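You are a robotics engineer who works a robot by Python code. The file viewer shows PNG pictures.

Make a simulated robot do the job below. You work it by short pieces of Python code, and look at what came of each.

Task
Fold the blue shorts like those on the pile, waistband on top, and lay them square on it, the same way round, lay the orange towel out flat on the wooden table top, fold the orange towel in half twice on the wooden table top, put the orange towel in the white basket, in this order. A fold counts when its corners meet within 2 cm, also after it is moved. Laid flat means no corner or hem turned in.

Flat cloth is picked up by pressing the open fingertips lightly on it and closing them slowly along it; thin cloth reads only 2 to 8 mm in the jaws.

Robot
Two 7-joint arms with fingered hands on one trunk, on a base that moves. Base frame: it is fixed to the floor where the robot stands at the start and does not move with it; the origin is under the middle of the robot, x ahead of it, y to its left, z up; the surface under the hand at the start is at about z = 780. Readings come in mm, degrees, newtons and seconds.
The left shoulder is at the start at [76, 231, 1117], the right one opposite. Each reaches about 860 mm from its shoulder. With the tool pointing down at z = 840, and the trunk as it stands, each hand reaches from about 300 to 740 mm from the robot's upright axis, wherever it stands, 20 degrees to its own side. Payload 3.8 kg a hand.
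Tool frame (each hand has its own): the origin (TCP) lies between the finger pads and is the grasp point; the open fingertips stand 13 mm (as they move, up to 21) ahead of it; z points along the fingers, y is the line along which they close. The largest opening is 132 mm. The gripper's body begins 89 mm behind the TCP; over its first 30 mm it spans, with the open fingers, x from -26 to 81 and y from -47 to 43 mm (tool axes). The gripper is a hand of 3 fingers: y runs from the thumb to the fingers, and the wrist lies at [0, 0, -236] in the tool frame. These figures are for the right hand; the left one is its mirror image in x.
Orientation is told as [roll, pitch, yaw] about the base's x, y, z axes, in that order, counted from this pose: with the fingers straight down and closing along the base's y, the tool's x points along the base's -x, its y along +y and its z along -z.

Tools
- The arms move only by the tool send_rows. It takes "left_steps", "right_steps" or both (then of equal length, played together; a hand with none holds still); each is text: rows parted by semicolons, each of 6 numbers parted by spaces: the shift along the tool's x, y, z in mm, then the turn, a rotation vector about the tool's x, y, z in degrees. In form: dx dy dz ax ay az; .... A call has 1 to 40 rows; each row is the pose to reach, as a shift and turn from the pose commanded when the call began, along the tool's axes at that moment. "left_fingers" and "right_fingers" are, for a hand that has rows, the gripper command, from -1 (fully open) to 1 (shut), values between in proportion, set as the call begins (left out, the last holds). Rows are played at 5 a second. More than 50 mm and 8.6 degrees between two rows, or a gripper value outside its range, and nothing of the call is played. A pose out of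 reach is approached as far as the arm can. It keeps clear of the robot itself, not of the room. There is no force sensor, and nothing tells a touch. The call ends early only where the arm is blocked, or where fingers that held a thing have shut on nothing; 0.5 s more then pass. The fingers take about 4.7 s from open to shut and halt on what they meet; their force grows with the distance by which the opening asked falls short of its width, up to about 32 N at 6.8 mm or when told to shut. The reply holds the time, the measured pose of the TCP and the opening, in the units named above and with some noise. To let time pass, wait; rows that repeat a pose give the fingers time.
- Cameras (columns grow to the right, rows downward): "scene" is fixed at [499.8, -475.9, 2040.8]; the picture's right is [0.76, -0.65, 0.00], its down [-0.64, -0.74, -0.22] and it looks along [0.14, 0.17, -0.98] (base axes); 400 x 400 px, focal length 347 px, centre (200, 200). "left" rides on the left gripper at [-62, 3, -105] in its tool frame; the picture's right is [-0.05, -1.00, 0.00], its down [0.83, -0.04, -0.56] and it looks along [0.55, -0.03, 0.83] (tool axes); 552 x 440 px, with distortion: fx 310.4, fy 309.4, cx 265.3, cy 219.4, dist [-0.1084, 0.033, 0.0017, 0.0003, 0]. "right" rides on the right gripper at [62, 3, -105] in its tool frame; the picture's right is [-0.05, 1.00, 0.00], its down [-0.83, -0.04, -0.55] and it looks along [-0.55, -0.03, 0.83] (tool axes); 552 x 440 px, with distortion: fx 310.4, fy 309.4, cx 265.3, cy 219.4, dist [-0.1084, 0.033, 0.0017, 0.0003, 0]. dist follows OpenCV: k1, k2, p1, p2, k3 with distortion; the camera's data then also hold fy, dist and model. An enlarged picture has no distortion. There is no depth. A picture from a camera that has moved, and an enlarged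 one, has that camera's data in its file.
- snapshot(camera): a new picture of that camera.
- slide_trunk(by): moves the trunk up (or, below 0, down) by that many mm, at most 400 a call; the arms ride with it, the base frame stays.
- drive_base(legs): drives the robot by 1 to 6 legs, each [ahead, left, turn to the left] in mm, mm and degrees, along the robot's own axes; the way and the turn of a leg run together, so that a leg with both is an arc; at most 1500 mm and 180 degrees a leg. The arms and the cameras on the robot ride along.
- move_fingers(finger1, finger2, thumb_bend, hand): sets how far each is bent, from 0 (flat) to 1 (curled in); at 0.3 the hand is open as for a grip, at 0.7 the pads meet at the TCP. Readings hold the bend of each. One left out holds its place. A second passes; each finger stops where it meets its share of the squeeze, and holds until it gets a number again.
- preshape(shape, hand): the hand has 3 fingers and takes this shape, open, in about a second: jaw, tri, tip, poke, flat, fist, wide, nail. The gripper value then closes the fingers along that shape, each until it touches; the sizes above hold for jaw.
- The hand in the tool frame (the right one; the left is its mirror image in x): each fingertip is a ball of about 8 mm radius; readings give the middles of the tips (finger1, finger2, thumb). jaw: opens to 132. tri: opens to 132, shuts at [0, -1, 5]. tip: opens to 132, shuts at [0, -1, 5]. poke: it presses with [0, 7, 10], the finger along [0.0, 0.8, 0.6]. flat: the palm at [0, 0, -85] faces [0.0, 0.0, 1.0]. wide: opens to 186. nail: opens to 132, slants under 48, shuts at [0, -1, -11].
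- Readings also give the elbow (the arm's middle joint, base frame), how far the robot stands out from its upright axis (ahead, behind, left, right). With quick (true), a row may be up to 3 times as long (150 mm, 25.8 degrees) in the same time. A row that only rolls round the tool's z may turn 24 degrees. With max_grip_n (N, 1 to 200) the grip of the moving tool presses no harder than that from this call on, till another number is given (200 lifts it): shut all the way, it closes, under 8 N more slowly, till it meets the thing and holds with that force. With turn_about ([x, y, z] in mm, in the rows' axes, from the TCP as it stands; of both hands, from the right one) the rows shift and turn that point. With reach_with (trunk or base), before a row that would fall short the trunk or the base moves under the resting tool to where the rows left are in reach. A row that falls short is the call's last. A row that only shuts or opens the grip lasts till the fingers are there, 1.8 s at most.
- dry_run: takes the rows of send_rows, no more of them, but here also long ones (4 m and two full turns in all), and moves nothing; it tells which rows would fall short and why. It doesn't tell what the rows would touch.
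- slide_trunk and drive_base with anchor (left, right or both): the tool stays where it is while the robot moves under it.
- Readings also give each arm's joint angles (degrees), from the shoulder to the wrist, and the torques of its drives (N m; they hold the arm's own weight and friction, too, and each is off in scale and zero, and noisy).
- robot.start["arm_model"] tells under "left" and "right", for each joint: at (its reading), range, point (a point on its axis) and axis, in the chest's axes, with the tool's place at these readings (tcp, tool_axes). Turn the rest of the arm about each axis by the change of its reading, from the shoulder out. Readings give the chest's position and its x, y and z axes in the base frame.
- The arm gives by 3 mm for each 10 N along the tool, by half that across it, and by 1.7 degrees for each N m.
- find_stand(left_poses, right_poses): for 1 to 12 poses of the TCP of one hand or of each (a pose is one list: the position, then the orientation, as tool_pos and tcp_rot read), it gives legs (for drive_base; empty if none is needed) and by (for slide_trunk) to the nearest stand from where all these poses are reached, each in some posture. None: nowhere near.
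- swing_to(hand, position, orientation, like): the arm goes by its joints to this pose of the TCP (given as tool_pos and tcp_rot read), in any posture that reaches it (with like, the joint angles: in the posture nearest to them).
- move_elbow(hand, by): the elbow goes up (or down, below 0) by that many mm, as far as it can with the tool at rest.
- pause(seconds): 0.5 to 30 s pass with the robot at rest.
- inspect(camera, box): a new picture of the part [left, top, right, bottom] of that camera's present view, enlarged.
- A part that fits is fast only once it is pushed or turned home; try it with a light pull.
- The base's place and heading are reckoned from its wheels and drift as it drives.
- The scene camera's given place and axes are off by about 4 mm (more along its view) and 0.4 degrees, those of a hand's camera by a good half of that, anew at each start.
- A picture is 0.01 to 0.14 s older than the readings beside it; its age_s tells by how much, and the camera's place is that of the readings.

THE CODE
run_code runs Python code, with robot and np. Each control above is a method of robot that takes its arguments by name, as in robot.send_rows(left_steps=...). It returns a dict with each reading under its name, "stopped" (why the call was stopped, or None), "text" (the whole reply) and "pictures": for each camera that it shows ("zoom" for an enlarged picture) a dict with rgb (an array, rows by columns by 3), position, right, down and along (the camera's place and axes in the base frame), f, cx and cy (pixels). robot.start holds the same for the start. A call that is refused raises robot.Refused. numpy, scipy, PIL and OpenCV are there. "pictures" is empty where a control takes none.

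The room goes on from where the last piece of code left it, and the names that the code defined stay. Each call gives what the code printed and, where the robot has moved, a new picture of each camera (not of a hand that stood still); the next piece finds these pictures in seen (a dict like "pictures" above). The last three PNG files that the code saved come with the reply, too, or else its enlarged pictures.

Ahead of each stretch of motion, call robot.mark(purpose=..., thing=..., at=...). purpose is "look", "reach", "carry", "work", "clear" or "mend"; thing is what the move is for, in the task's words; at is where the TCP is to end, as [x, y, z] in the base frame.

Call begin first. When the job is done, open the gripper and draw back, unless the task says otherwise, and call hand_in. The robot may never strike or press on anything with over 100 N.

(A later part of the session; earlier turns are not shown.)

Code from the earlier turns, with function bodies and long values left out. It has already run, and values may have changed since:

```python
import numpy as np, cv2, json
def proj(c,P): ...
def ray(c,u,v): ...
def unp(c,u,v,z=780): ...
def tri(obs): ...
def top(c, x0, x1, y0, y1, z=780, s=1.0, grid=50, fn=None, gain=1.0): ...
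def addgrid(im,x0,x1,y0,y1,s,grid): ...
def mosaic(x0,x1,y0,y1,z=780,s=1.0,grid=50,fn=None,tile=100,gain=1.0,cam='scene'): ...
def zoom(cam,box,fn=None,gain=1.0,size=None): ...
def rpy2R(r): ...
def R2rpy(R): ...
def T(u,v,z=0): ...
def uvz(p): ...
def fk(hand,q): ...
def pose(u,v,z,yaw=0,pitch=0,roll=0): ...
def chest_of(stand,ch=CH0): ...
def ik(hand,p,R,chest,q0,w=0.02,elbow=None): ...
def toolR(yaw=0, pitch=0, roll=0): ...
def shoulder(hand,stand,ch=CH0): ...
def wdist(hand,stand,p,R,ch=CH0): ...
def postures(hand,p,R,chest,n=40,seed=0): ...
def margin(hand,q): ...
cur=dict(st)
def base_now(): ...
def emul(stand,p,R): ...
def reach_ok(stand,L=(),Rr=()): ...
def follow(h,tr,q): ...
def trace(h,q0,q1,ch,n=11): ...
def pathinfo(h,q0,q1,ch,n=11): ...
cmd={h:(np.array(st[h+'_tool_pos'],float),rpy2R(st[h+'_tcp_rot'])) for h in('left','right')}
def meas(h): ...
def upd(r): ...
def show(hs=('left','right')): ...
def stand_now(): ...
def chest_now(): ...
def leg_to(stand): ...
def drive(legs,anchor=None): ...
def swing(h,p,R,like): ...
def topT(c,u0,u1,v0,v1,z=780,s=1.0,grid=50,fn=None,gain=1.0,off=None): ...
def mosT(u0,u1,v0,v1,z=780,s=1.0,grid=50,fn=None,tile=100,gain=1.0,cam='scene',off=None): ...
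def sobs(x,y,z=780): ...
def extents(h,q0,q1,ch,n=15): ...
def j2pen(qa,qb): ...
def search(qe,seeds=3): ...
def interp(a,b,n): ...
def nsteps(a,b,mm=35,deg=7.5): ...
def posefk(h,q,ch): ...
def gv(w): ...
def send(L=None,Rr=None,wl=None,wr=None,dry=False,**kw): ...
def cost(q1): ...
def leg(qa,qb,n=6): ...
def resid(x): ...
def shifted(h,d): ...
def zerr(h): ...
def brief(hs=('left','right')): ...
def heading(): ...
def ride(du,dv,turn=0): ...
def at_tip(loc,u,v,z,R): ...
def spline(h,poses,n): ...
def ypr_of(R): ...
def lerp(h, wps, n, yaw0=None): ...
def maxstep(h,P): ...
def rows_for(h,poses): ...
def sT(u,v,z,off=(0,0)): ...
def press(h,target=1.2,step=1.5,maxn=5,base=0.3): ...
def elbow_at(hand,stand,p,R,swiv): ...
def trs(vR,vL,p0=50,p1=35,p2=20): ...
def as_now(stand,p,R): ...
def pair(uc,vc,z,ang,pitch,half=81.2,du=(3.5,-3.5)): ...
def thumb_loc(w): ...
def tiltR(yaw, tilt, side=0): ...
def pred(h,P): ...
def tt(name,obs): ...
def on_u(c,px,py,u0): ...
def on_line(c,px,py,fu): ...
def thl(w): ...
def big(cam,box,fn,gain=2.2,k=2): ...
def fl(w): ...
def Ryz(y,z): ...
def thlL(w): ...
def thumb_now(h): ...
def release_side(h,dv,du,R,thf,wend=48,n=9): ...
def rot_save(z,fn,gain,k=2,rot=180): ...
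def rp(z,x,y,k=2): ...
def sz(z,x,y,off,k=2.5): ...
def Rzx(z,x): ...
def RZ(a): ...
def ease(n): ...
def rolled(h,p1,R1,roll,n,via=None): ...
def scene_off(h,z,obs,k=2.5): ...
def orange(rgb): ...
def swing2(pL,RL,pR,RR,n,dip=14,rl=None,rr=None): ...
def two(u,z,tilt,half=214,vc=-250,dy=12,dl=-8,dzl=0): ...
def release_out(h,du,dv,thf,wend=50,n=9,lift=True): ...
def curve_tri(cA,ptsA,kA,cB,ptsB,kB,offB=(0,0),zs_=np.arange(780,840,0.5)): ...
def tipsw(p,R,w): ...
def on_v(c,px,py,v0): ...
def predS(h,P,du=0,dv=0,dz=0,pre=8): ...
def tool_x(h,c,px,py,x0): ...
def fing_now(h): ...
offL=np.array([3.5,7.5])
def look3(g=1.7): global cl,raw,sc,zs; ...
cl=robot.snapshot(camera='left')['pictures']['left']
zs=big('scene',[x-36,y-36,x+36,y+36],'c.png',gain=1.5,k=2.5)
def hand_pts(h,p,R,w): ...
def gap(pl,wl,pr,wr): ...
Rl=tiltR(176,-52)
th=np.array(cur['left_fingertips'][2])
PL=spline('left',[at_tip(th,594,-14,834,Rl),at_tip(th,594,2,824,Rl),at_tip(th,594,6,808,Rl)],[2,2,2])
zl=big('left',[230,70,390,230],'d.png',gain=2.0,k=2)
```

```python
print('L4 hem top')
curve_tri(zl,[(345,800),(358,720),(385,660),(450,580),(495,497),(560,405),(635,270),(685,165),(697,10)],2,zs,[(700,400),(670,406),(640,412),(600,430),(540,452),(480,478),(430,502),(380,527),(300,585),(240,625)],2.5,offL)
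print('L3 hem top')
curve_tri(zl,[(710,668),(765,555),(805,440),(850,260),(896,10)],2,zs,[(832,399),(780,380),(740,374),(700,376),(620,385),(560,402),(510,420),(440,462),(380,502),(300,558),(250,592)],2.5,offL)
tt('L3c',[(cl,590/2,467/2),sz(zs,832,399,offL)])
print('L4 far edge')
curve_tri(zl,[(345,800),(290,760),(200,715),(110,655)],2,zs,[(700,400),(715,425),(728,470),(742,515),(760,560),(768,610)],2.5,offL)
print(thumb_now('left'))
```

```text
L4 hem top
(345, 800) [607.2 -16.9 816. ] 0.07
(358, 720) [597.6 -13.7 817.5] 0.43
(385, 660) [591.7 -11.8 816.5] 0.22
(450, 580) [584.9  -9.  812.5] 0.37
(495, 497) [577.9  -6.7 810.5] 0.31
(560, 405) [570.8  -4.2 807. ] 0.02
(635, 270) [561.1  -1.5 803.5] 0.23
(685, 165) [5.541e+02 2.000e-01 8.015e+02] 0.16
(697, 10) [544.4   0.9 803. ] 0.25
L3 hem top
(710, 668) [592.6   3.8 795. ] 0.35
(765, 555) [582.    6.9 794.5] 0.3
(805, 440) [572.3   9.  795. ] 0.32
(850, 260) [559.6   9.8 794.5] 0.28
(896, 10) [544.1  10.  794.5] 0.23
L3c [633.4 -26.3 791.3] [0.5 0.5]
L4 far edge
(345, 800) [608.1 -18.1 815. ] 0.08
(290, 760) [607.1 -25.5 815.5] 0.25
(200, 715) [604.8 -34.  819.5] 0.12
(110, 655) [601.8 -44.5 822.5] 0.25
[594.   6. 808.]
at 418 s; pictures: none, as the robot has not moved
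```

```python
Rl=tiltR(170,-50)
PL=spline('left',[at_tip(th,596,-4,804,Rl),at_tip(th,595.5,-15,805,Rl),at_tip(th,594.5,-25,813,Rl)],[2,2,2])
robot.mark(purpose='reach',thing='orange towel, top far corner',at=PL[-1][0].round().tolist())
send(L=PL);show(('left',));look3();zl=big('left',[230,110,390,270],'d.png',gain=2.0,k=2)
```

```text
t 420.0 stopped None base [153.4, -286.9, -6.2] chest [136.3, -284.2, 1183.3]
left uvz [592.8 -37.5 834.8] err [ 0.6 -0.3  0.3] 0.2 w 29.5 q [43.0, 66.0, -53.0, 86.0, 128.0, -66.0, -94.0] elb [ 358.  239. 1084.]
   tips [[-11.8, 21.8, 5.9], [11.8, 21.8, 5.0], [0.2, -24.5, 4.3]] tq [11.56, 8.44, 5.88, 2.75, 0.63, 0.0, 0.1]
at 420 s; pictures: scene, left, b.png, c.png, d.png
```

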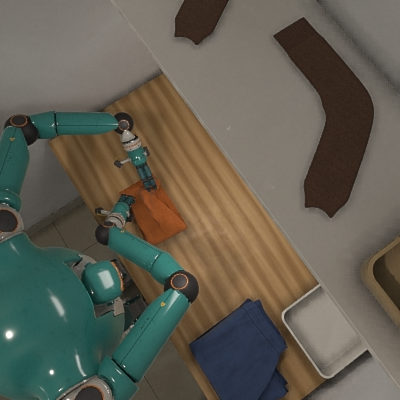

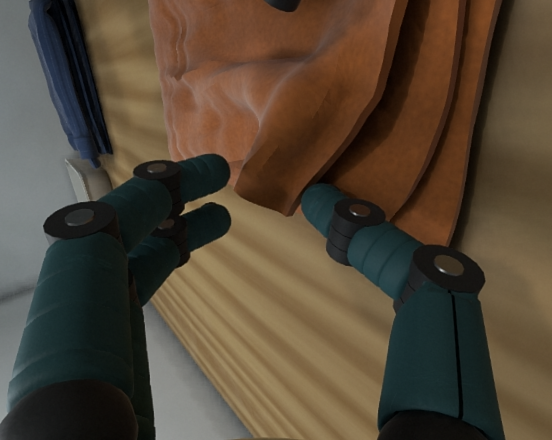

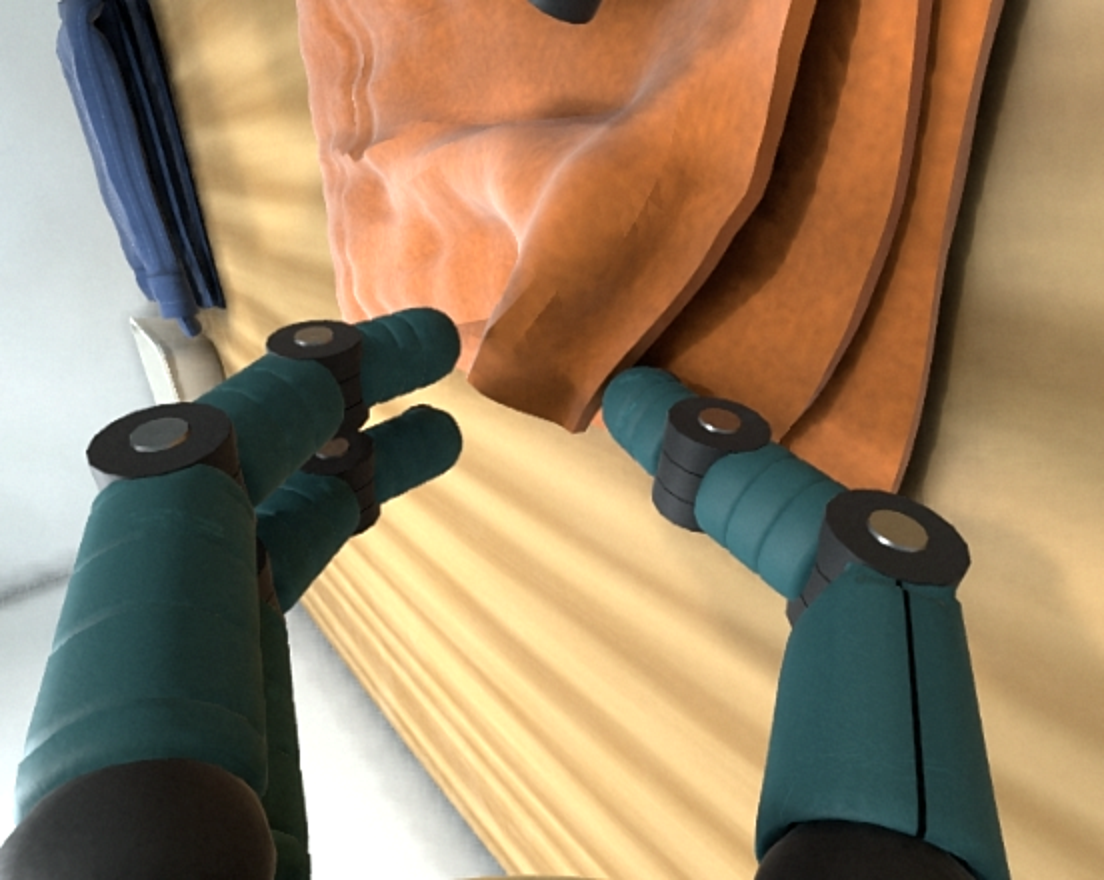

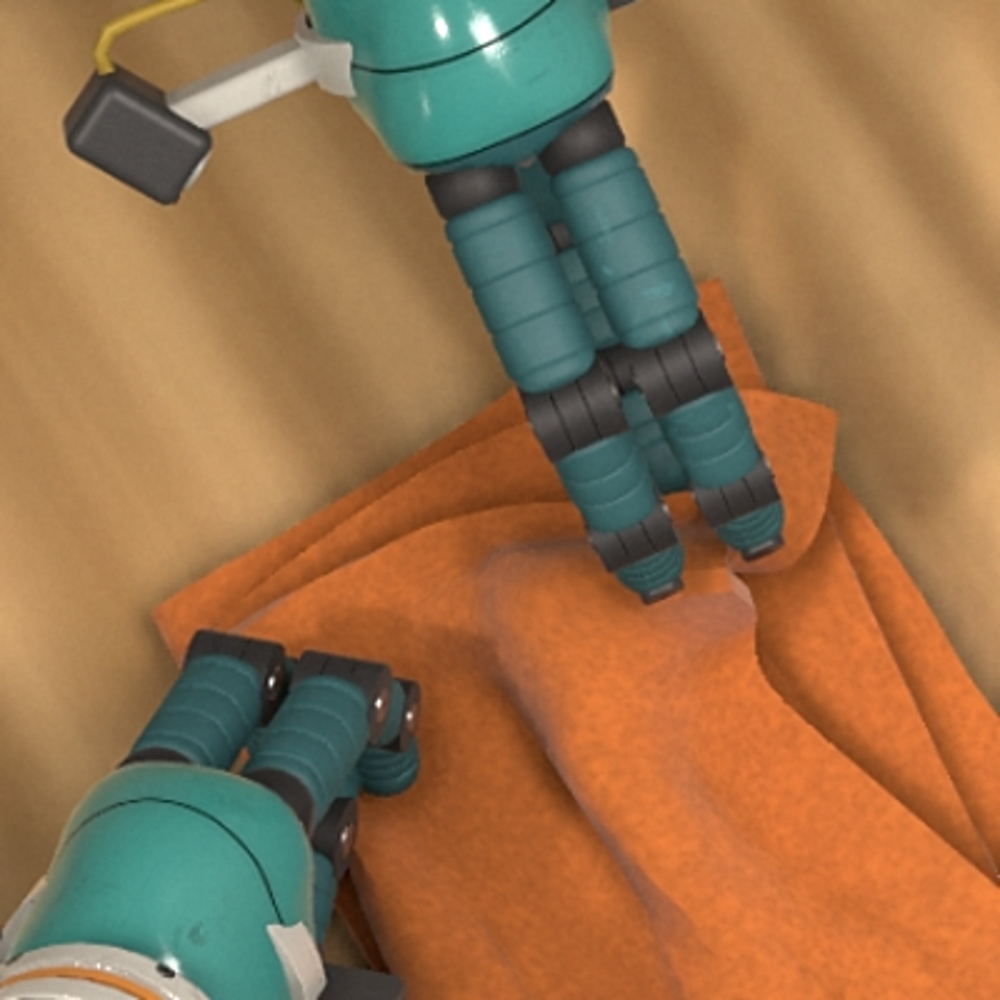

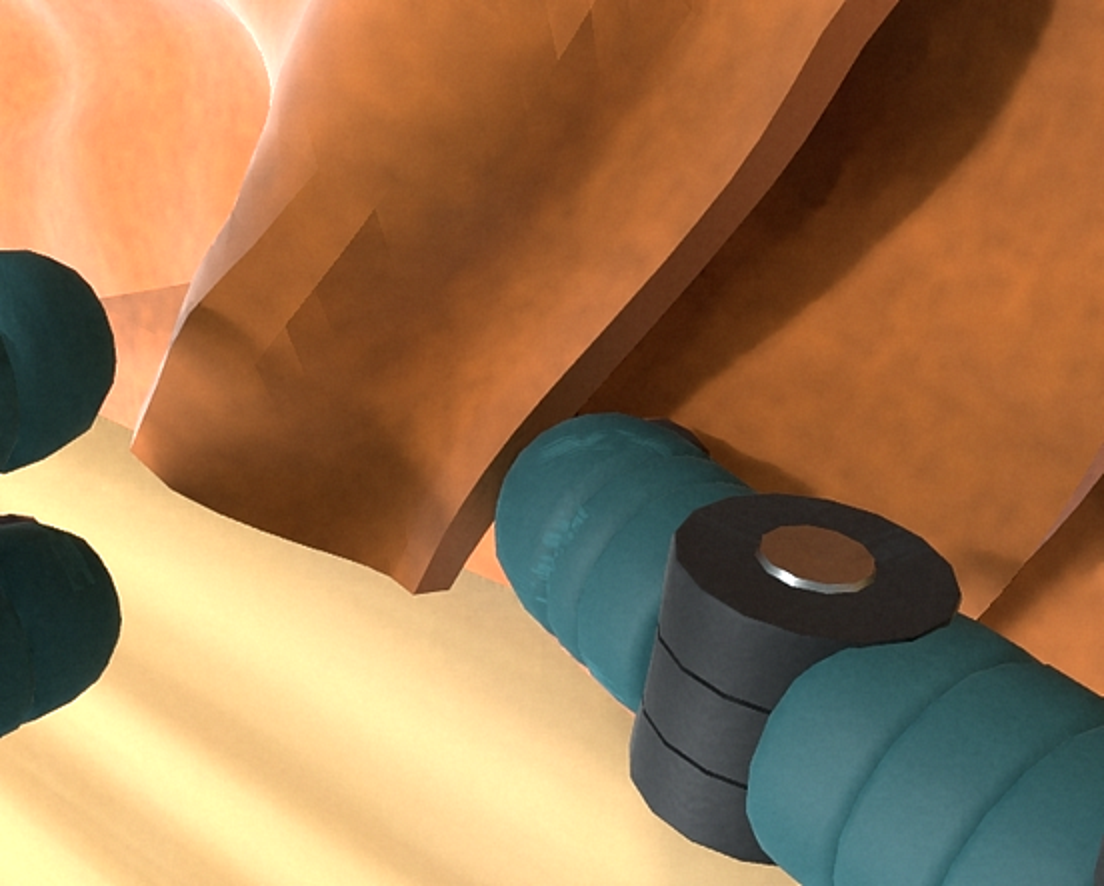

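```python
PL=[at_tip(th,595.5,-25,801.5,Rl)]
robot.mark(purpose='mend',thing='orange towel, top far corner',at=PL[-1][0].round().tolist())
send(L=PL);show(('left',));look3();zl=big('left',[230,110,390,270],'d.png',gain=2.0,k=2)
print(proj(zl,meas('left')[0]+meas('left')[1]@th)*2)
```

```text
t 420.6 stopped None base [153.4, -286.9, -6.2] chest [136.3, -284.2, 1183.3]
left uvz [594.  -37.7 822.8] err [ 0.8 -0.5 -0.2] 0.3 w 29.5 q [42.0, 65.0, -53.0, 84.0, 127.0, -66.0, -95.0] elb [ 360.  235. 1077.]
   tips [[-11.8, 21.8, 5.9], [11.8, 21.8, 5.0], [0.2, -24.5, 4.3]] tq [11.37, 8.79, 5.83, 2.74, 0.63, 0.09, 0.07]
[626.87737633 521.37391572]
at 421 s; pictures: scene, left, b.png, c.png, d.png
```

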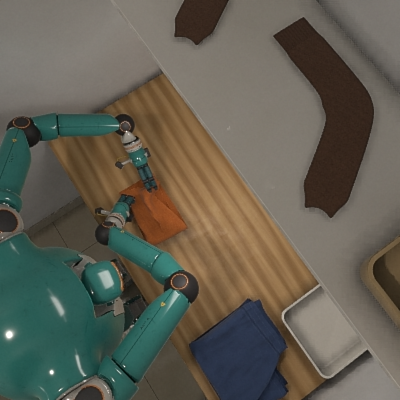

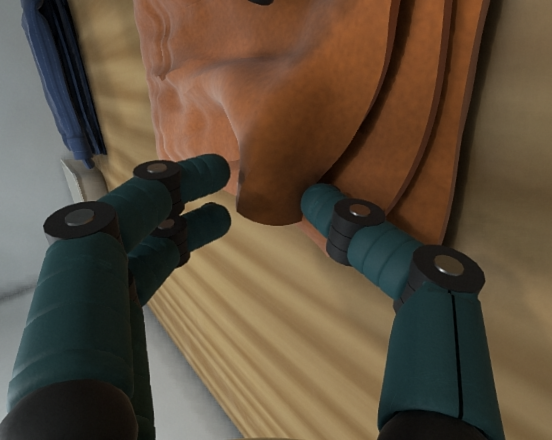

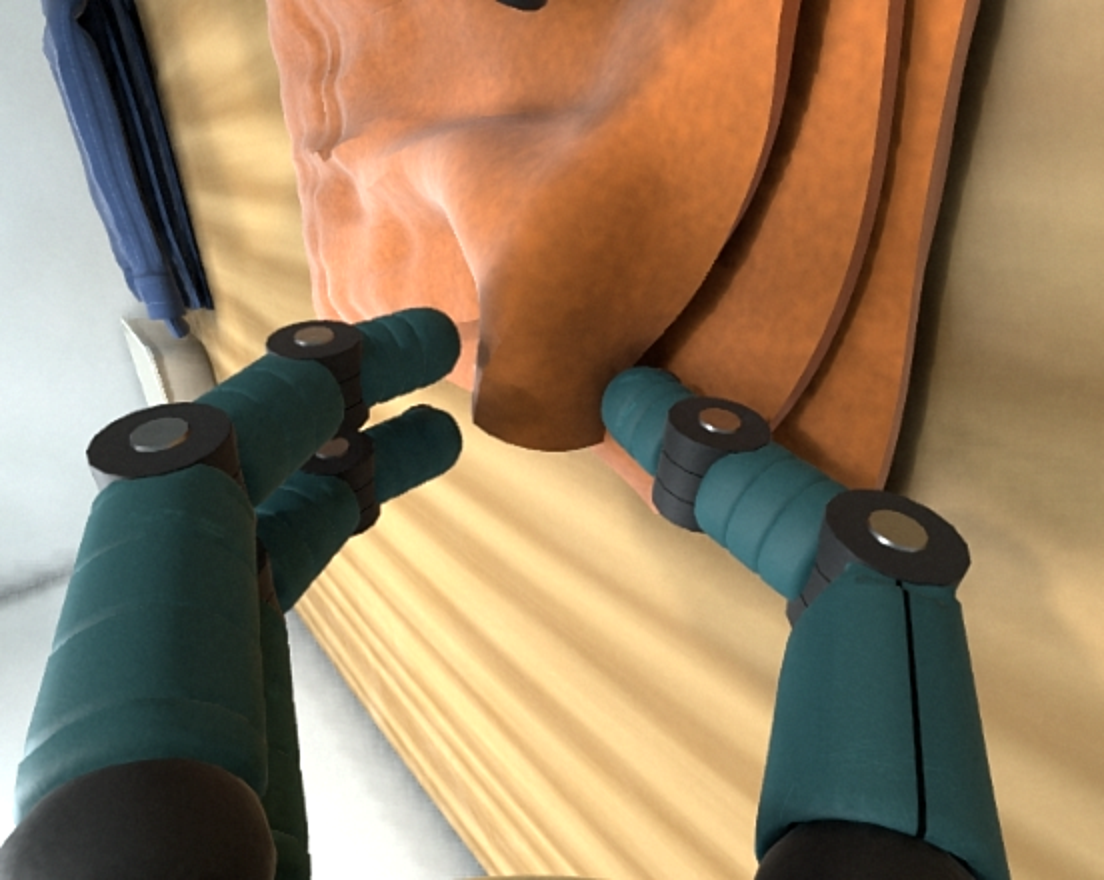

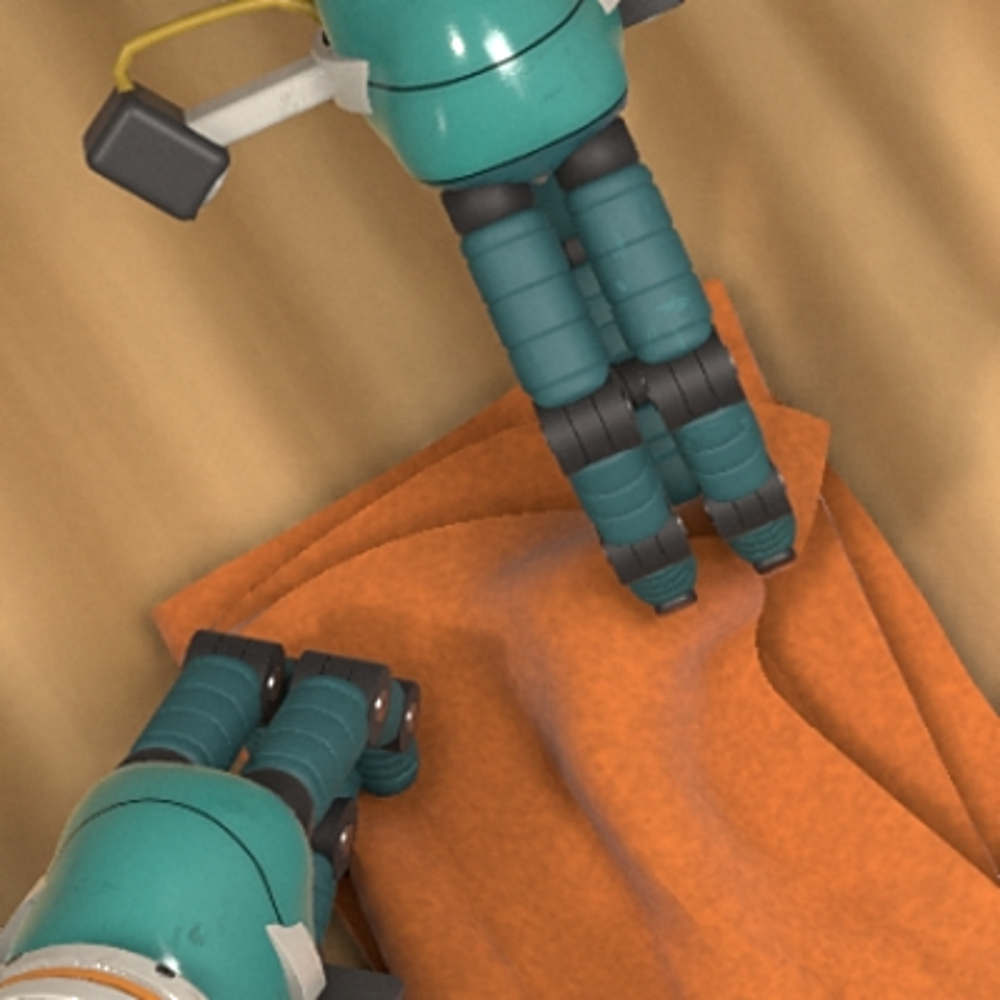

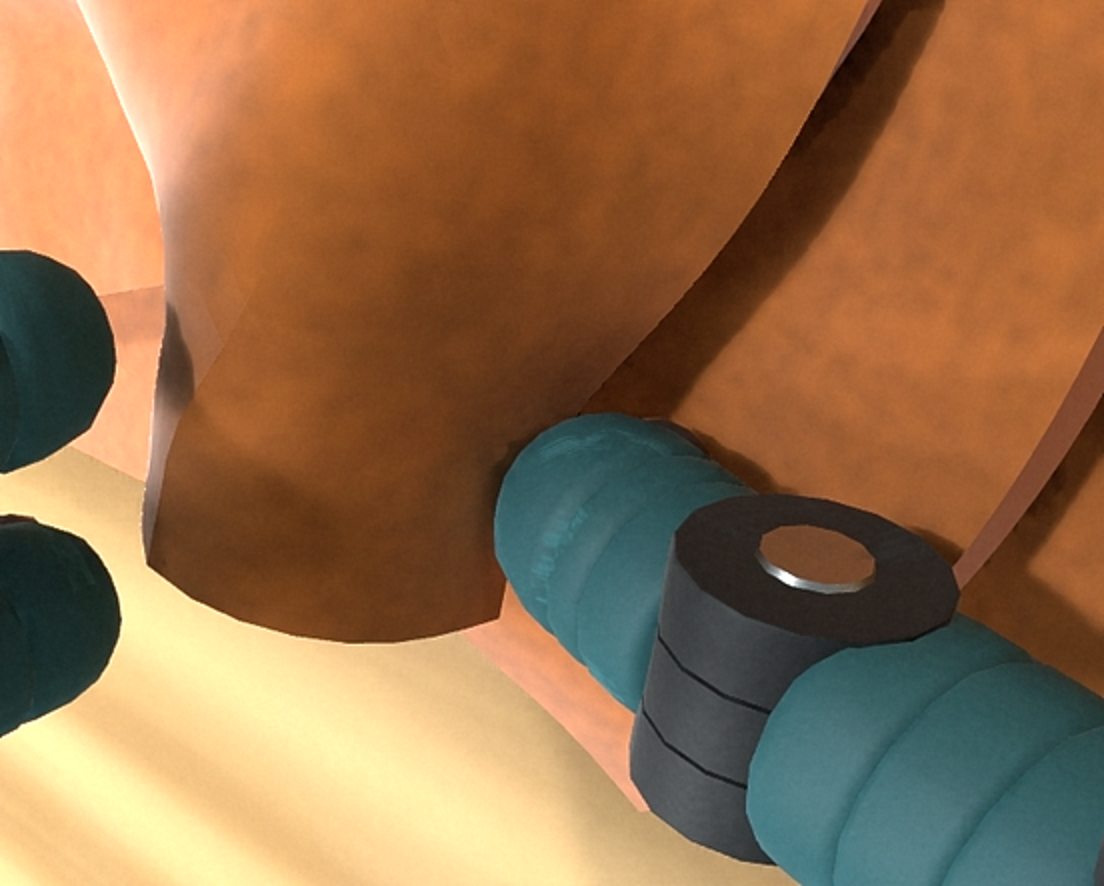

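```python
p,R=meas('left')
for nm,(x,y) in dict(corner=(500,618),mid=(350,642),m2=(230,615),crest=(150,565)).items():
    d=unp(zl,x/2,y/2,800)-zl['position'];o=zl['position']
    ol=R.T@(o-p);dl=R.T@d
    print(nm,[( (ol+dl*(xx-ol[0])/dl[0]).round(1).tolist(), uvz(o+d*(xx-ol[0])/dl[0]).round(1).tolist()) for xx in (8,12)])
print(uvz(R[:,0]).round(2))
```

```text
corner [([8.0, -15.6, 2.1], [603.3, -30.8, 809.5]), ([12.0, -16.6, 8.1], [606.6, -35.4, 804.9])]
mid [([8.0, -3.9, -2.1], [602.6, -35.1, 821.1]), ([12.0, -4.3, 3.7], [605.8, -39.8, 817.2])]
m2 [([8.0, 5.2, 0.8], [601.2, -43.0, 826.3]), ([12.0, 5.3, 6.8], [604.4, -48.2, 822.6])]
crest [([8.0, 11.8, 7.4], [599.6, -52.1, 827.1]), ([12.0, 12.3, 13.7], [602.7, -57.8, 823.5])]
[ 0.99 -0.17  0.  ]
at 421 s; pictures: none, as the robot has not moved
```

```python
Rl=tiltR(170,-38)
PL=spline('left',[at_tip(th,595.5,-25,802,Rl)],[2])
robot.mark(purpose='reach',thing='orange towel, top far corner',at=at_tip(thlL(0),595.5,-25,803,Rl)[0].round().tolist())
send(L=PL)
PL=[at_tip(thlL(max(29.5-5.6*i,-4)),595.5,-25,802+0.3*i,Rl) for i in range(1,8)]
r=send(L=PL,wl=0);show(('left',));look3();zl=big('left',[200,110,360,270],'d.png',gain=2.0,k=2)
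```

```text
t 423.4 stopped None base [153.4, -286.9, -6.2] chest [136.1, -284.2, 1183.3]
left uvz [595.6 -28.2 811.2] err [ 0.4 -0.5 -0.5] 0.2 w 0.0 q [47.0, 68.0, -57.0, 90.0, 115.0, -63.0, -84.0] elb [ 367.  238. 1096.]
   tips [[-11.9, 7.0, 6.0], [12.0, 5.9, 7.6], [0.4, -11.8, 5.1]] tq [11.73, 8.66, 6.26, 1.93, 0.18, 0.16, 0.14]
at 423 s; pictures: scene, left, b.png, c.png, d.png
```

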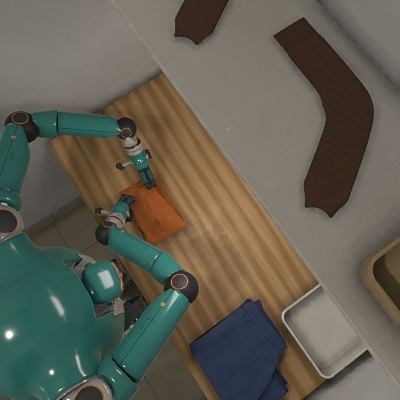

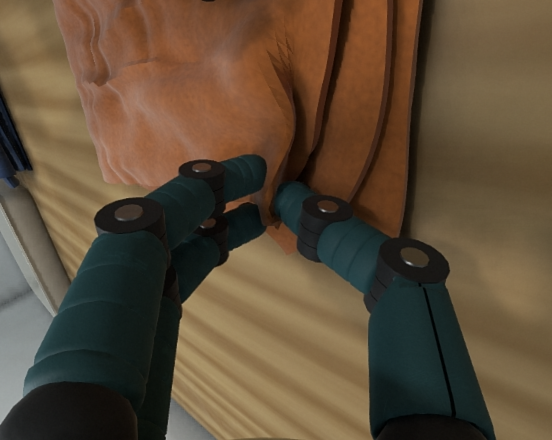

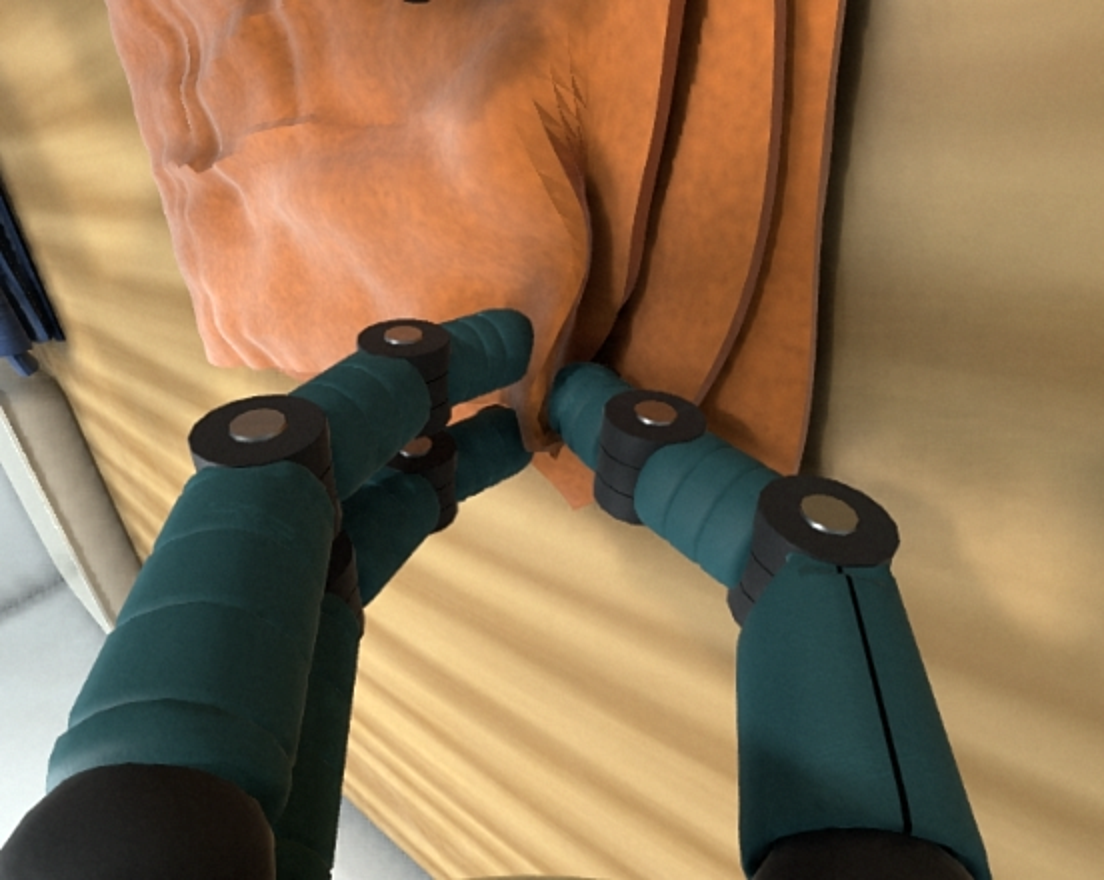

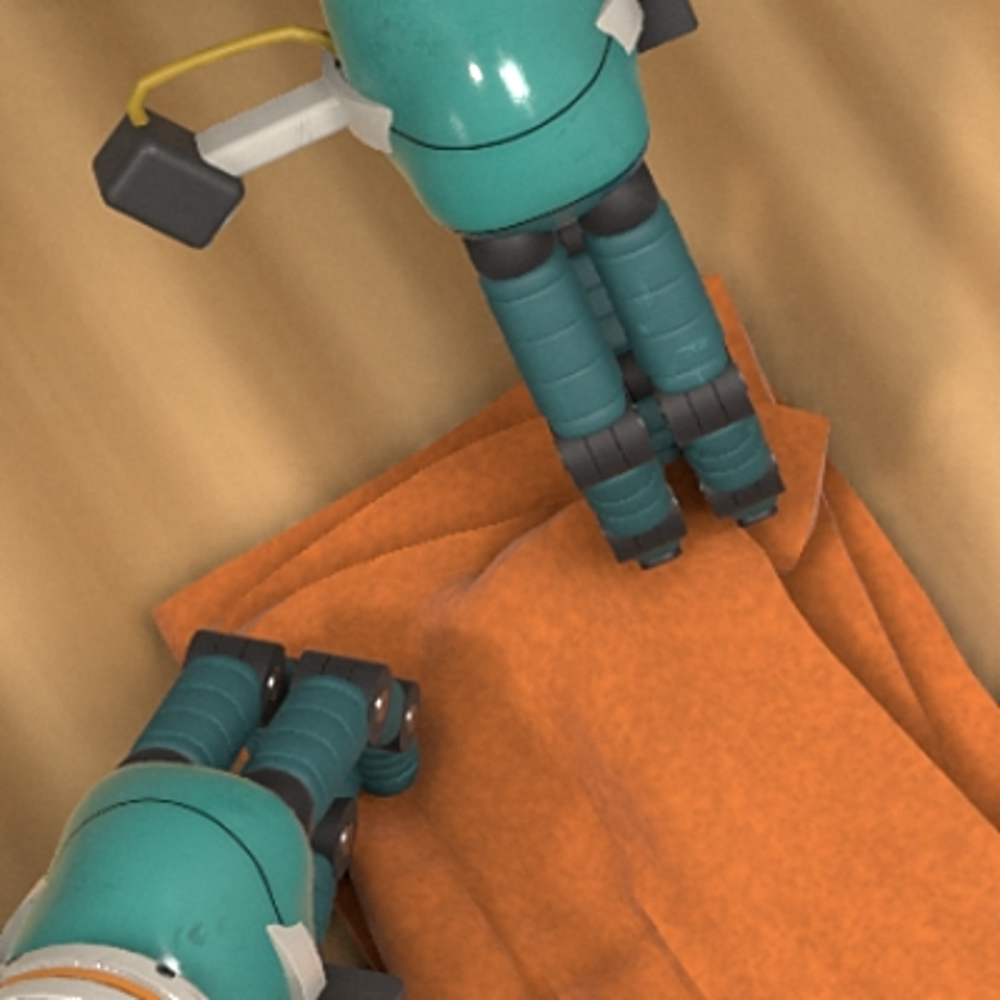

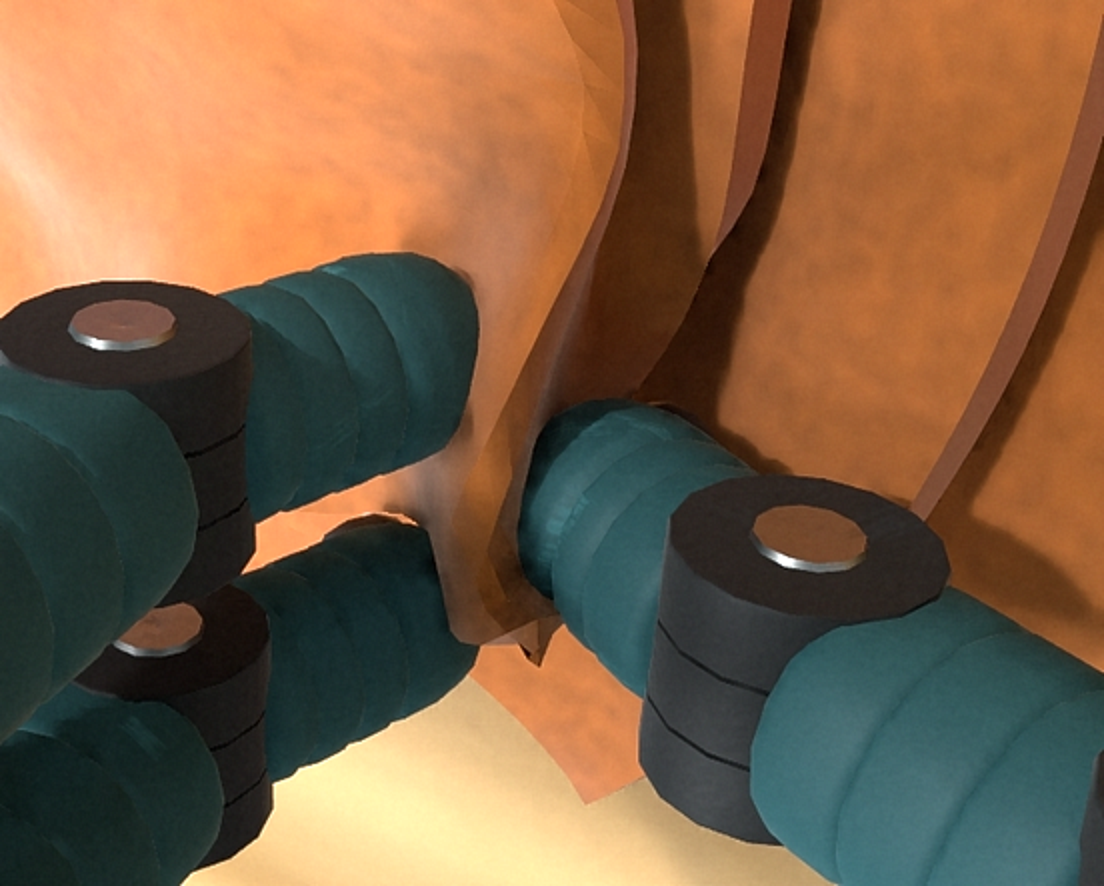

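```python
raw=mosT(520,660,-260,40,z=790,s=3.6,fn='d.png',gain=1.3,tile=70)
print(thumb_now('left'),fing_now('left'))
```

```text
[596.68954101 -21.70903996 800.39128402] [593.66584534 -36.8417006  810.28748766]
at 423 s; pictures: d.png
```

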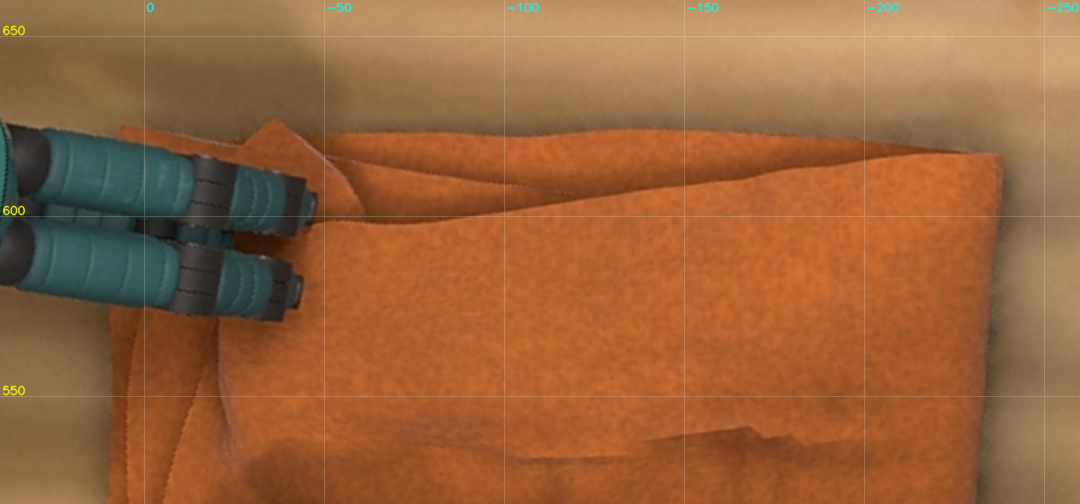

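```python
th=np.array(cur['left_fingertips'][2])
pR0,RR0=cmd['right']
PR=spline('right',[(pR0-RR0[:,2]*22+T(0,0,10),RR0)],[3])
Rl=tiltR(165,-32)
PL=spline('left',[at_tip(th,598,-24,813,tiltR(170,-37)),at_tip(th,604,-36,814,Rl),at_tip(th,605,-38,799,Rl)],[2,2,3])
robot.mark(purpose='work',thing='orange towel, far corners',at=PL[-1][0].round().tolist())
send(L=PL,Rr=PR);show();look3()
```

```text
t 425.4 stopped None base [153.4, -286.9, -6.2] chest [135.0, -284.1, 1184.0]
left uvz [603.4 -45.1 809.8] err [ 0.7 -0.1  0.2] 0.2 w 0.0 q [53.0, 64.0, -62.0, 91.0, 108.0, -64.0, -80.0] elb [ 391.  223. 1102.]
   tips [[-11.9, 7.0, 6.0], [12.2, 6.1, 6.3], [0.7, -11.0, 5.3]] tq [11.82, 8.01, 5.82, 2.89, 0.12, -0.02, 0.08]
right uvz [491.4 -48.4 830. ] err [-0.9 -0.1 -0.8] 0.2 w 0.0 q [85.0, 4.0, -95.0, 102.0, 31.0, -69.0, 88.0] elb [ 505. -414. 1103.]
   tips [[11.8, 1.0, 3.7], [-12.0, 1.1, 3.7], [0.2, -2.4, 1.5]] tq [13.86, 1.15, 5.53, 1.28, -0.34, 0.06, 0.02]
at 425 s; pictures: scene, right, left, a.png, b.png, c.png
```

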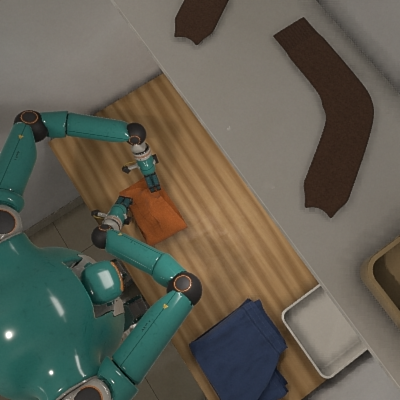

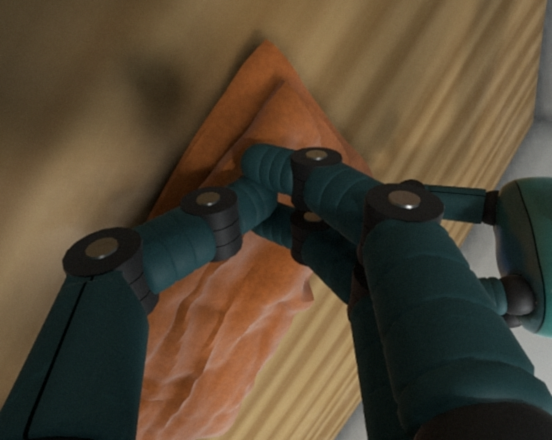

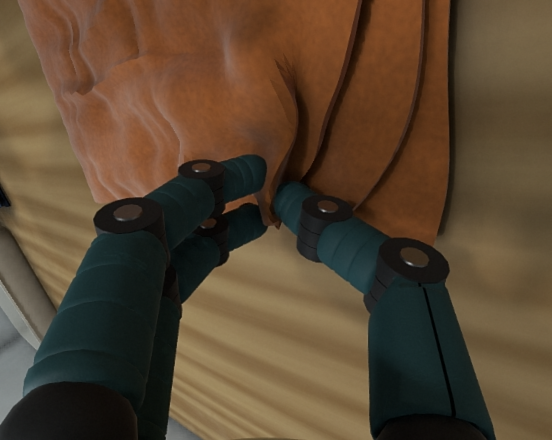

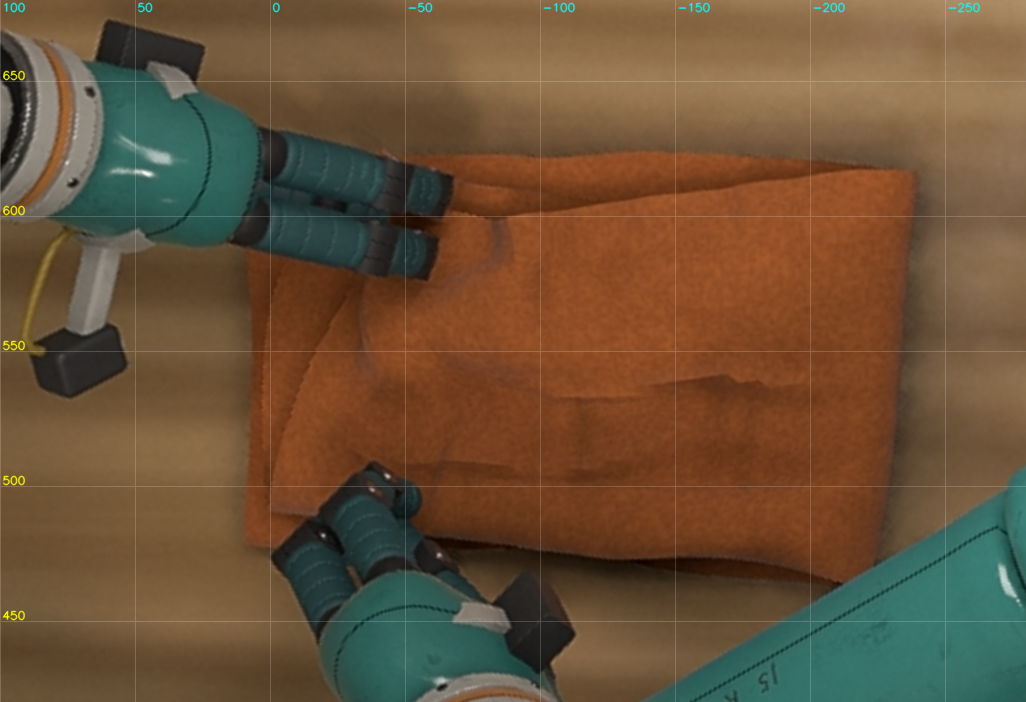

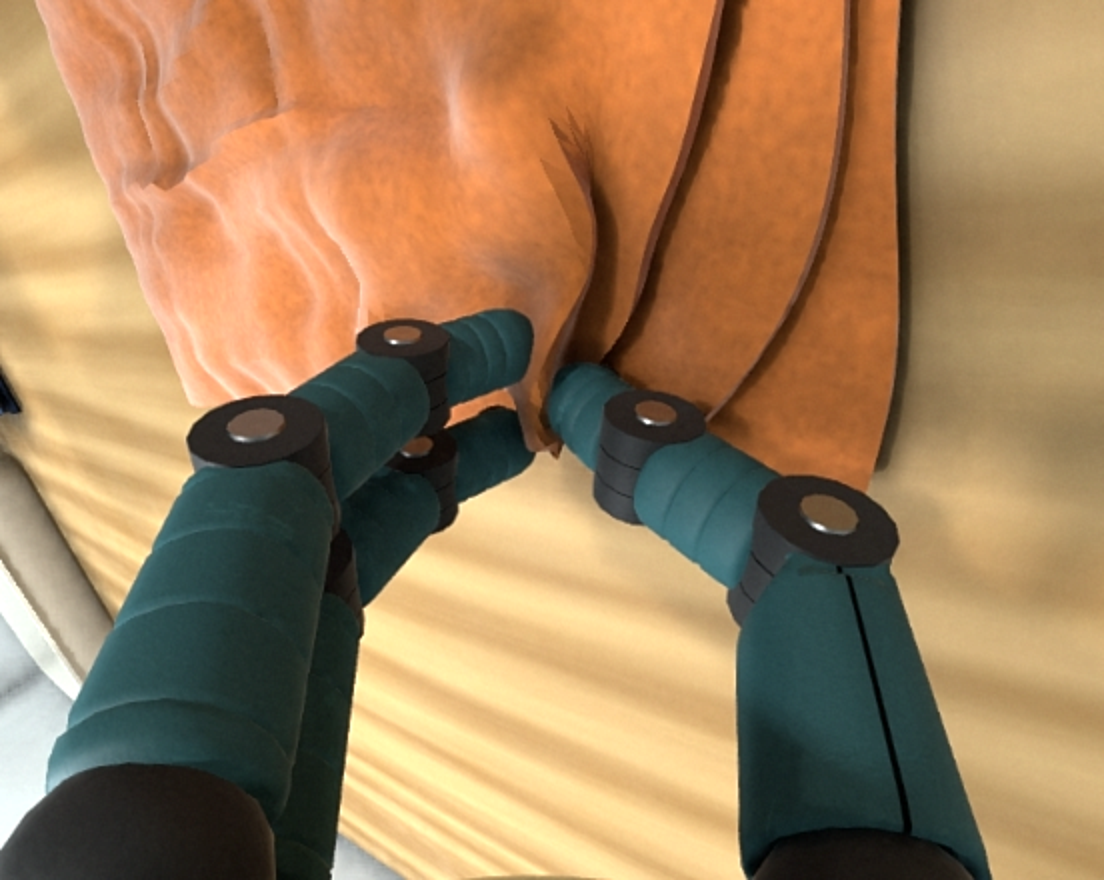

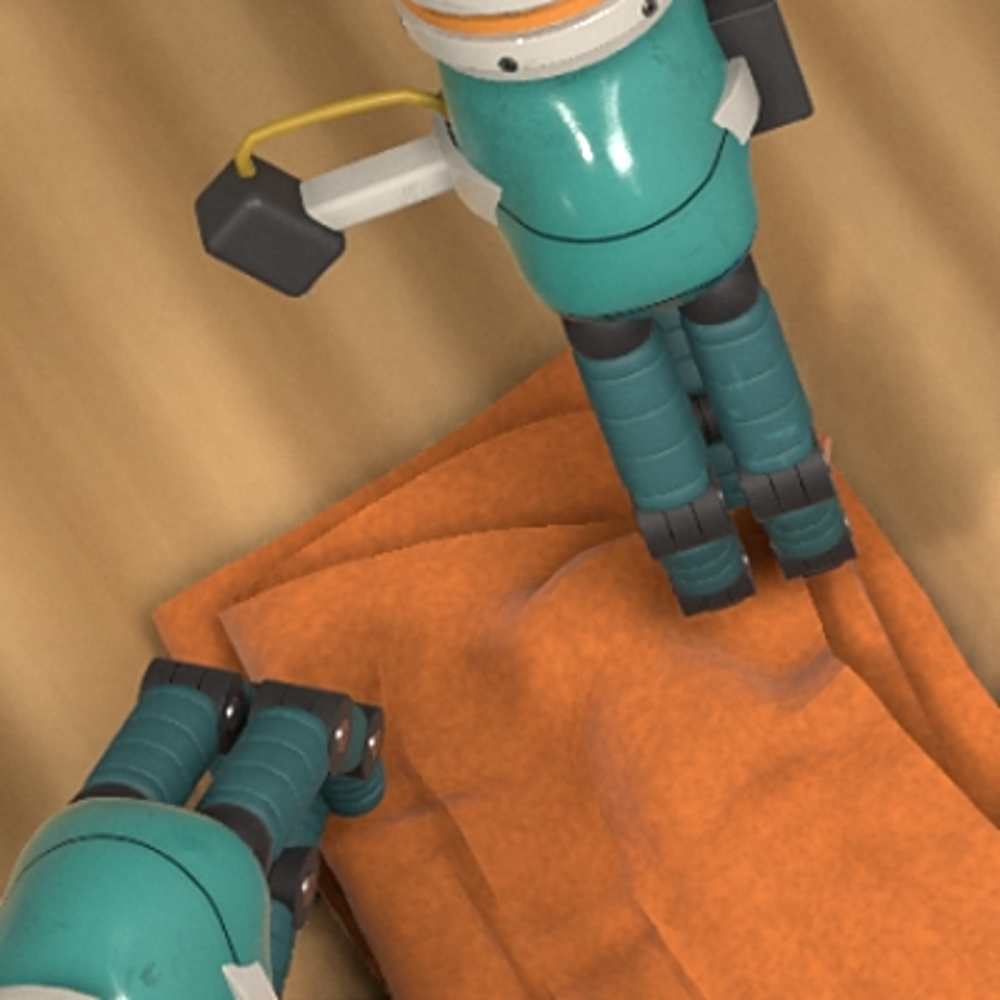

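```python
Rl2=tiltR(176,-32)
PL=spline('left',[at_tip(th,613,-20,798.5,Rl2)],[4])
robot.mark(purpose='work',thing='orange towel, far corners',at=PL[-1][0].round().tolist())
send(L=PL);show(('left',));look3()
```

```text
t 426.7 stopped None base [153.4, -286.9, -6.2] chest [135.2, -284.1, 1184.0]
left uvz [612.  -28.2 809.7] err [-0.1 -0.9  0.6] 0.3 w 0.0 q [50.0, 68.0, -60.0, 93.0, 108.0, -59.0, -73.0] elb [ 375.  236. 1107.]
   tips [[-11.9, 7.0, 6.0], [12.2, 6.1, 6.3], [0.7, -11.0, 5.3]] tq [11.74, 8.8, 6.54, 2.04, 0.12, 0.24, 0.04]
at 427 s; pictures: scene, left, a.png, b.png, c.png
```

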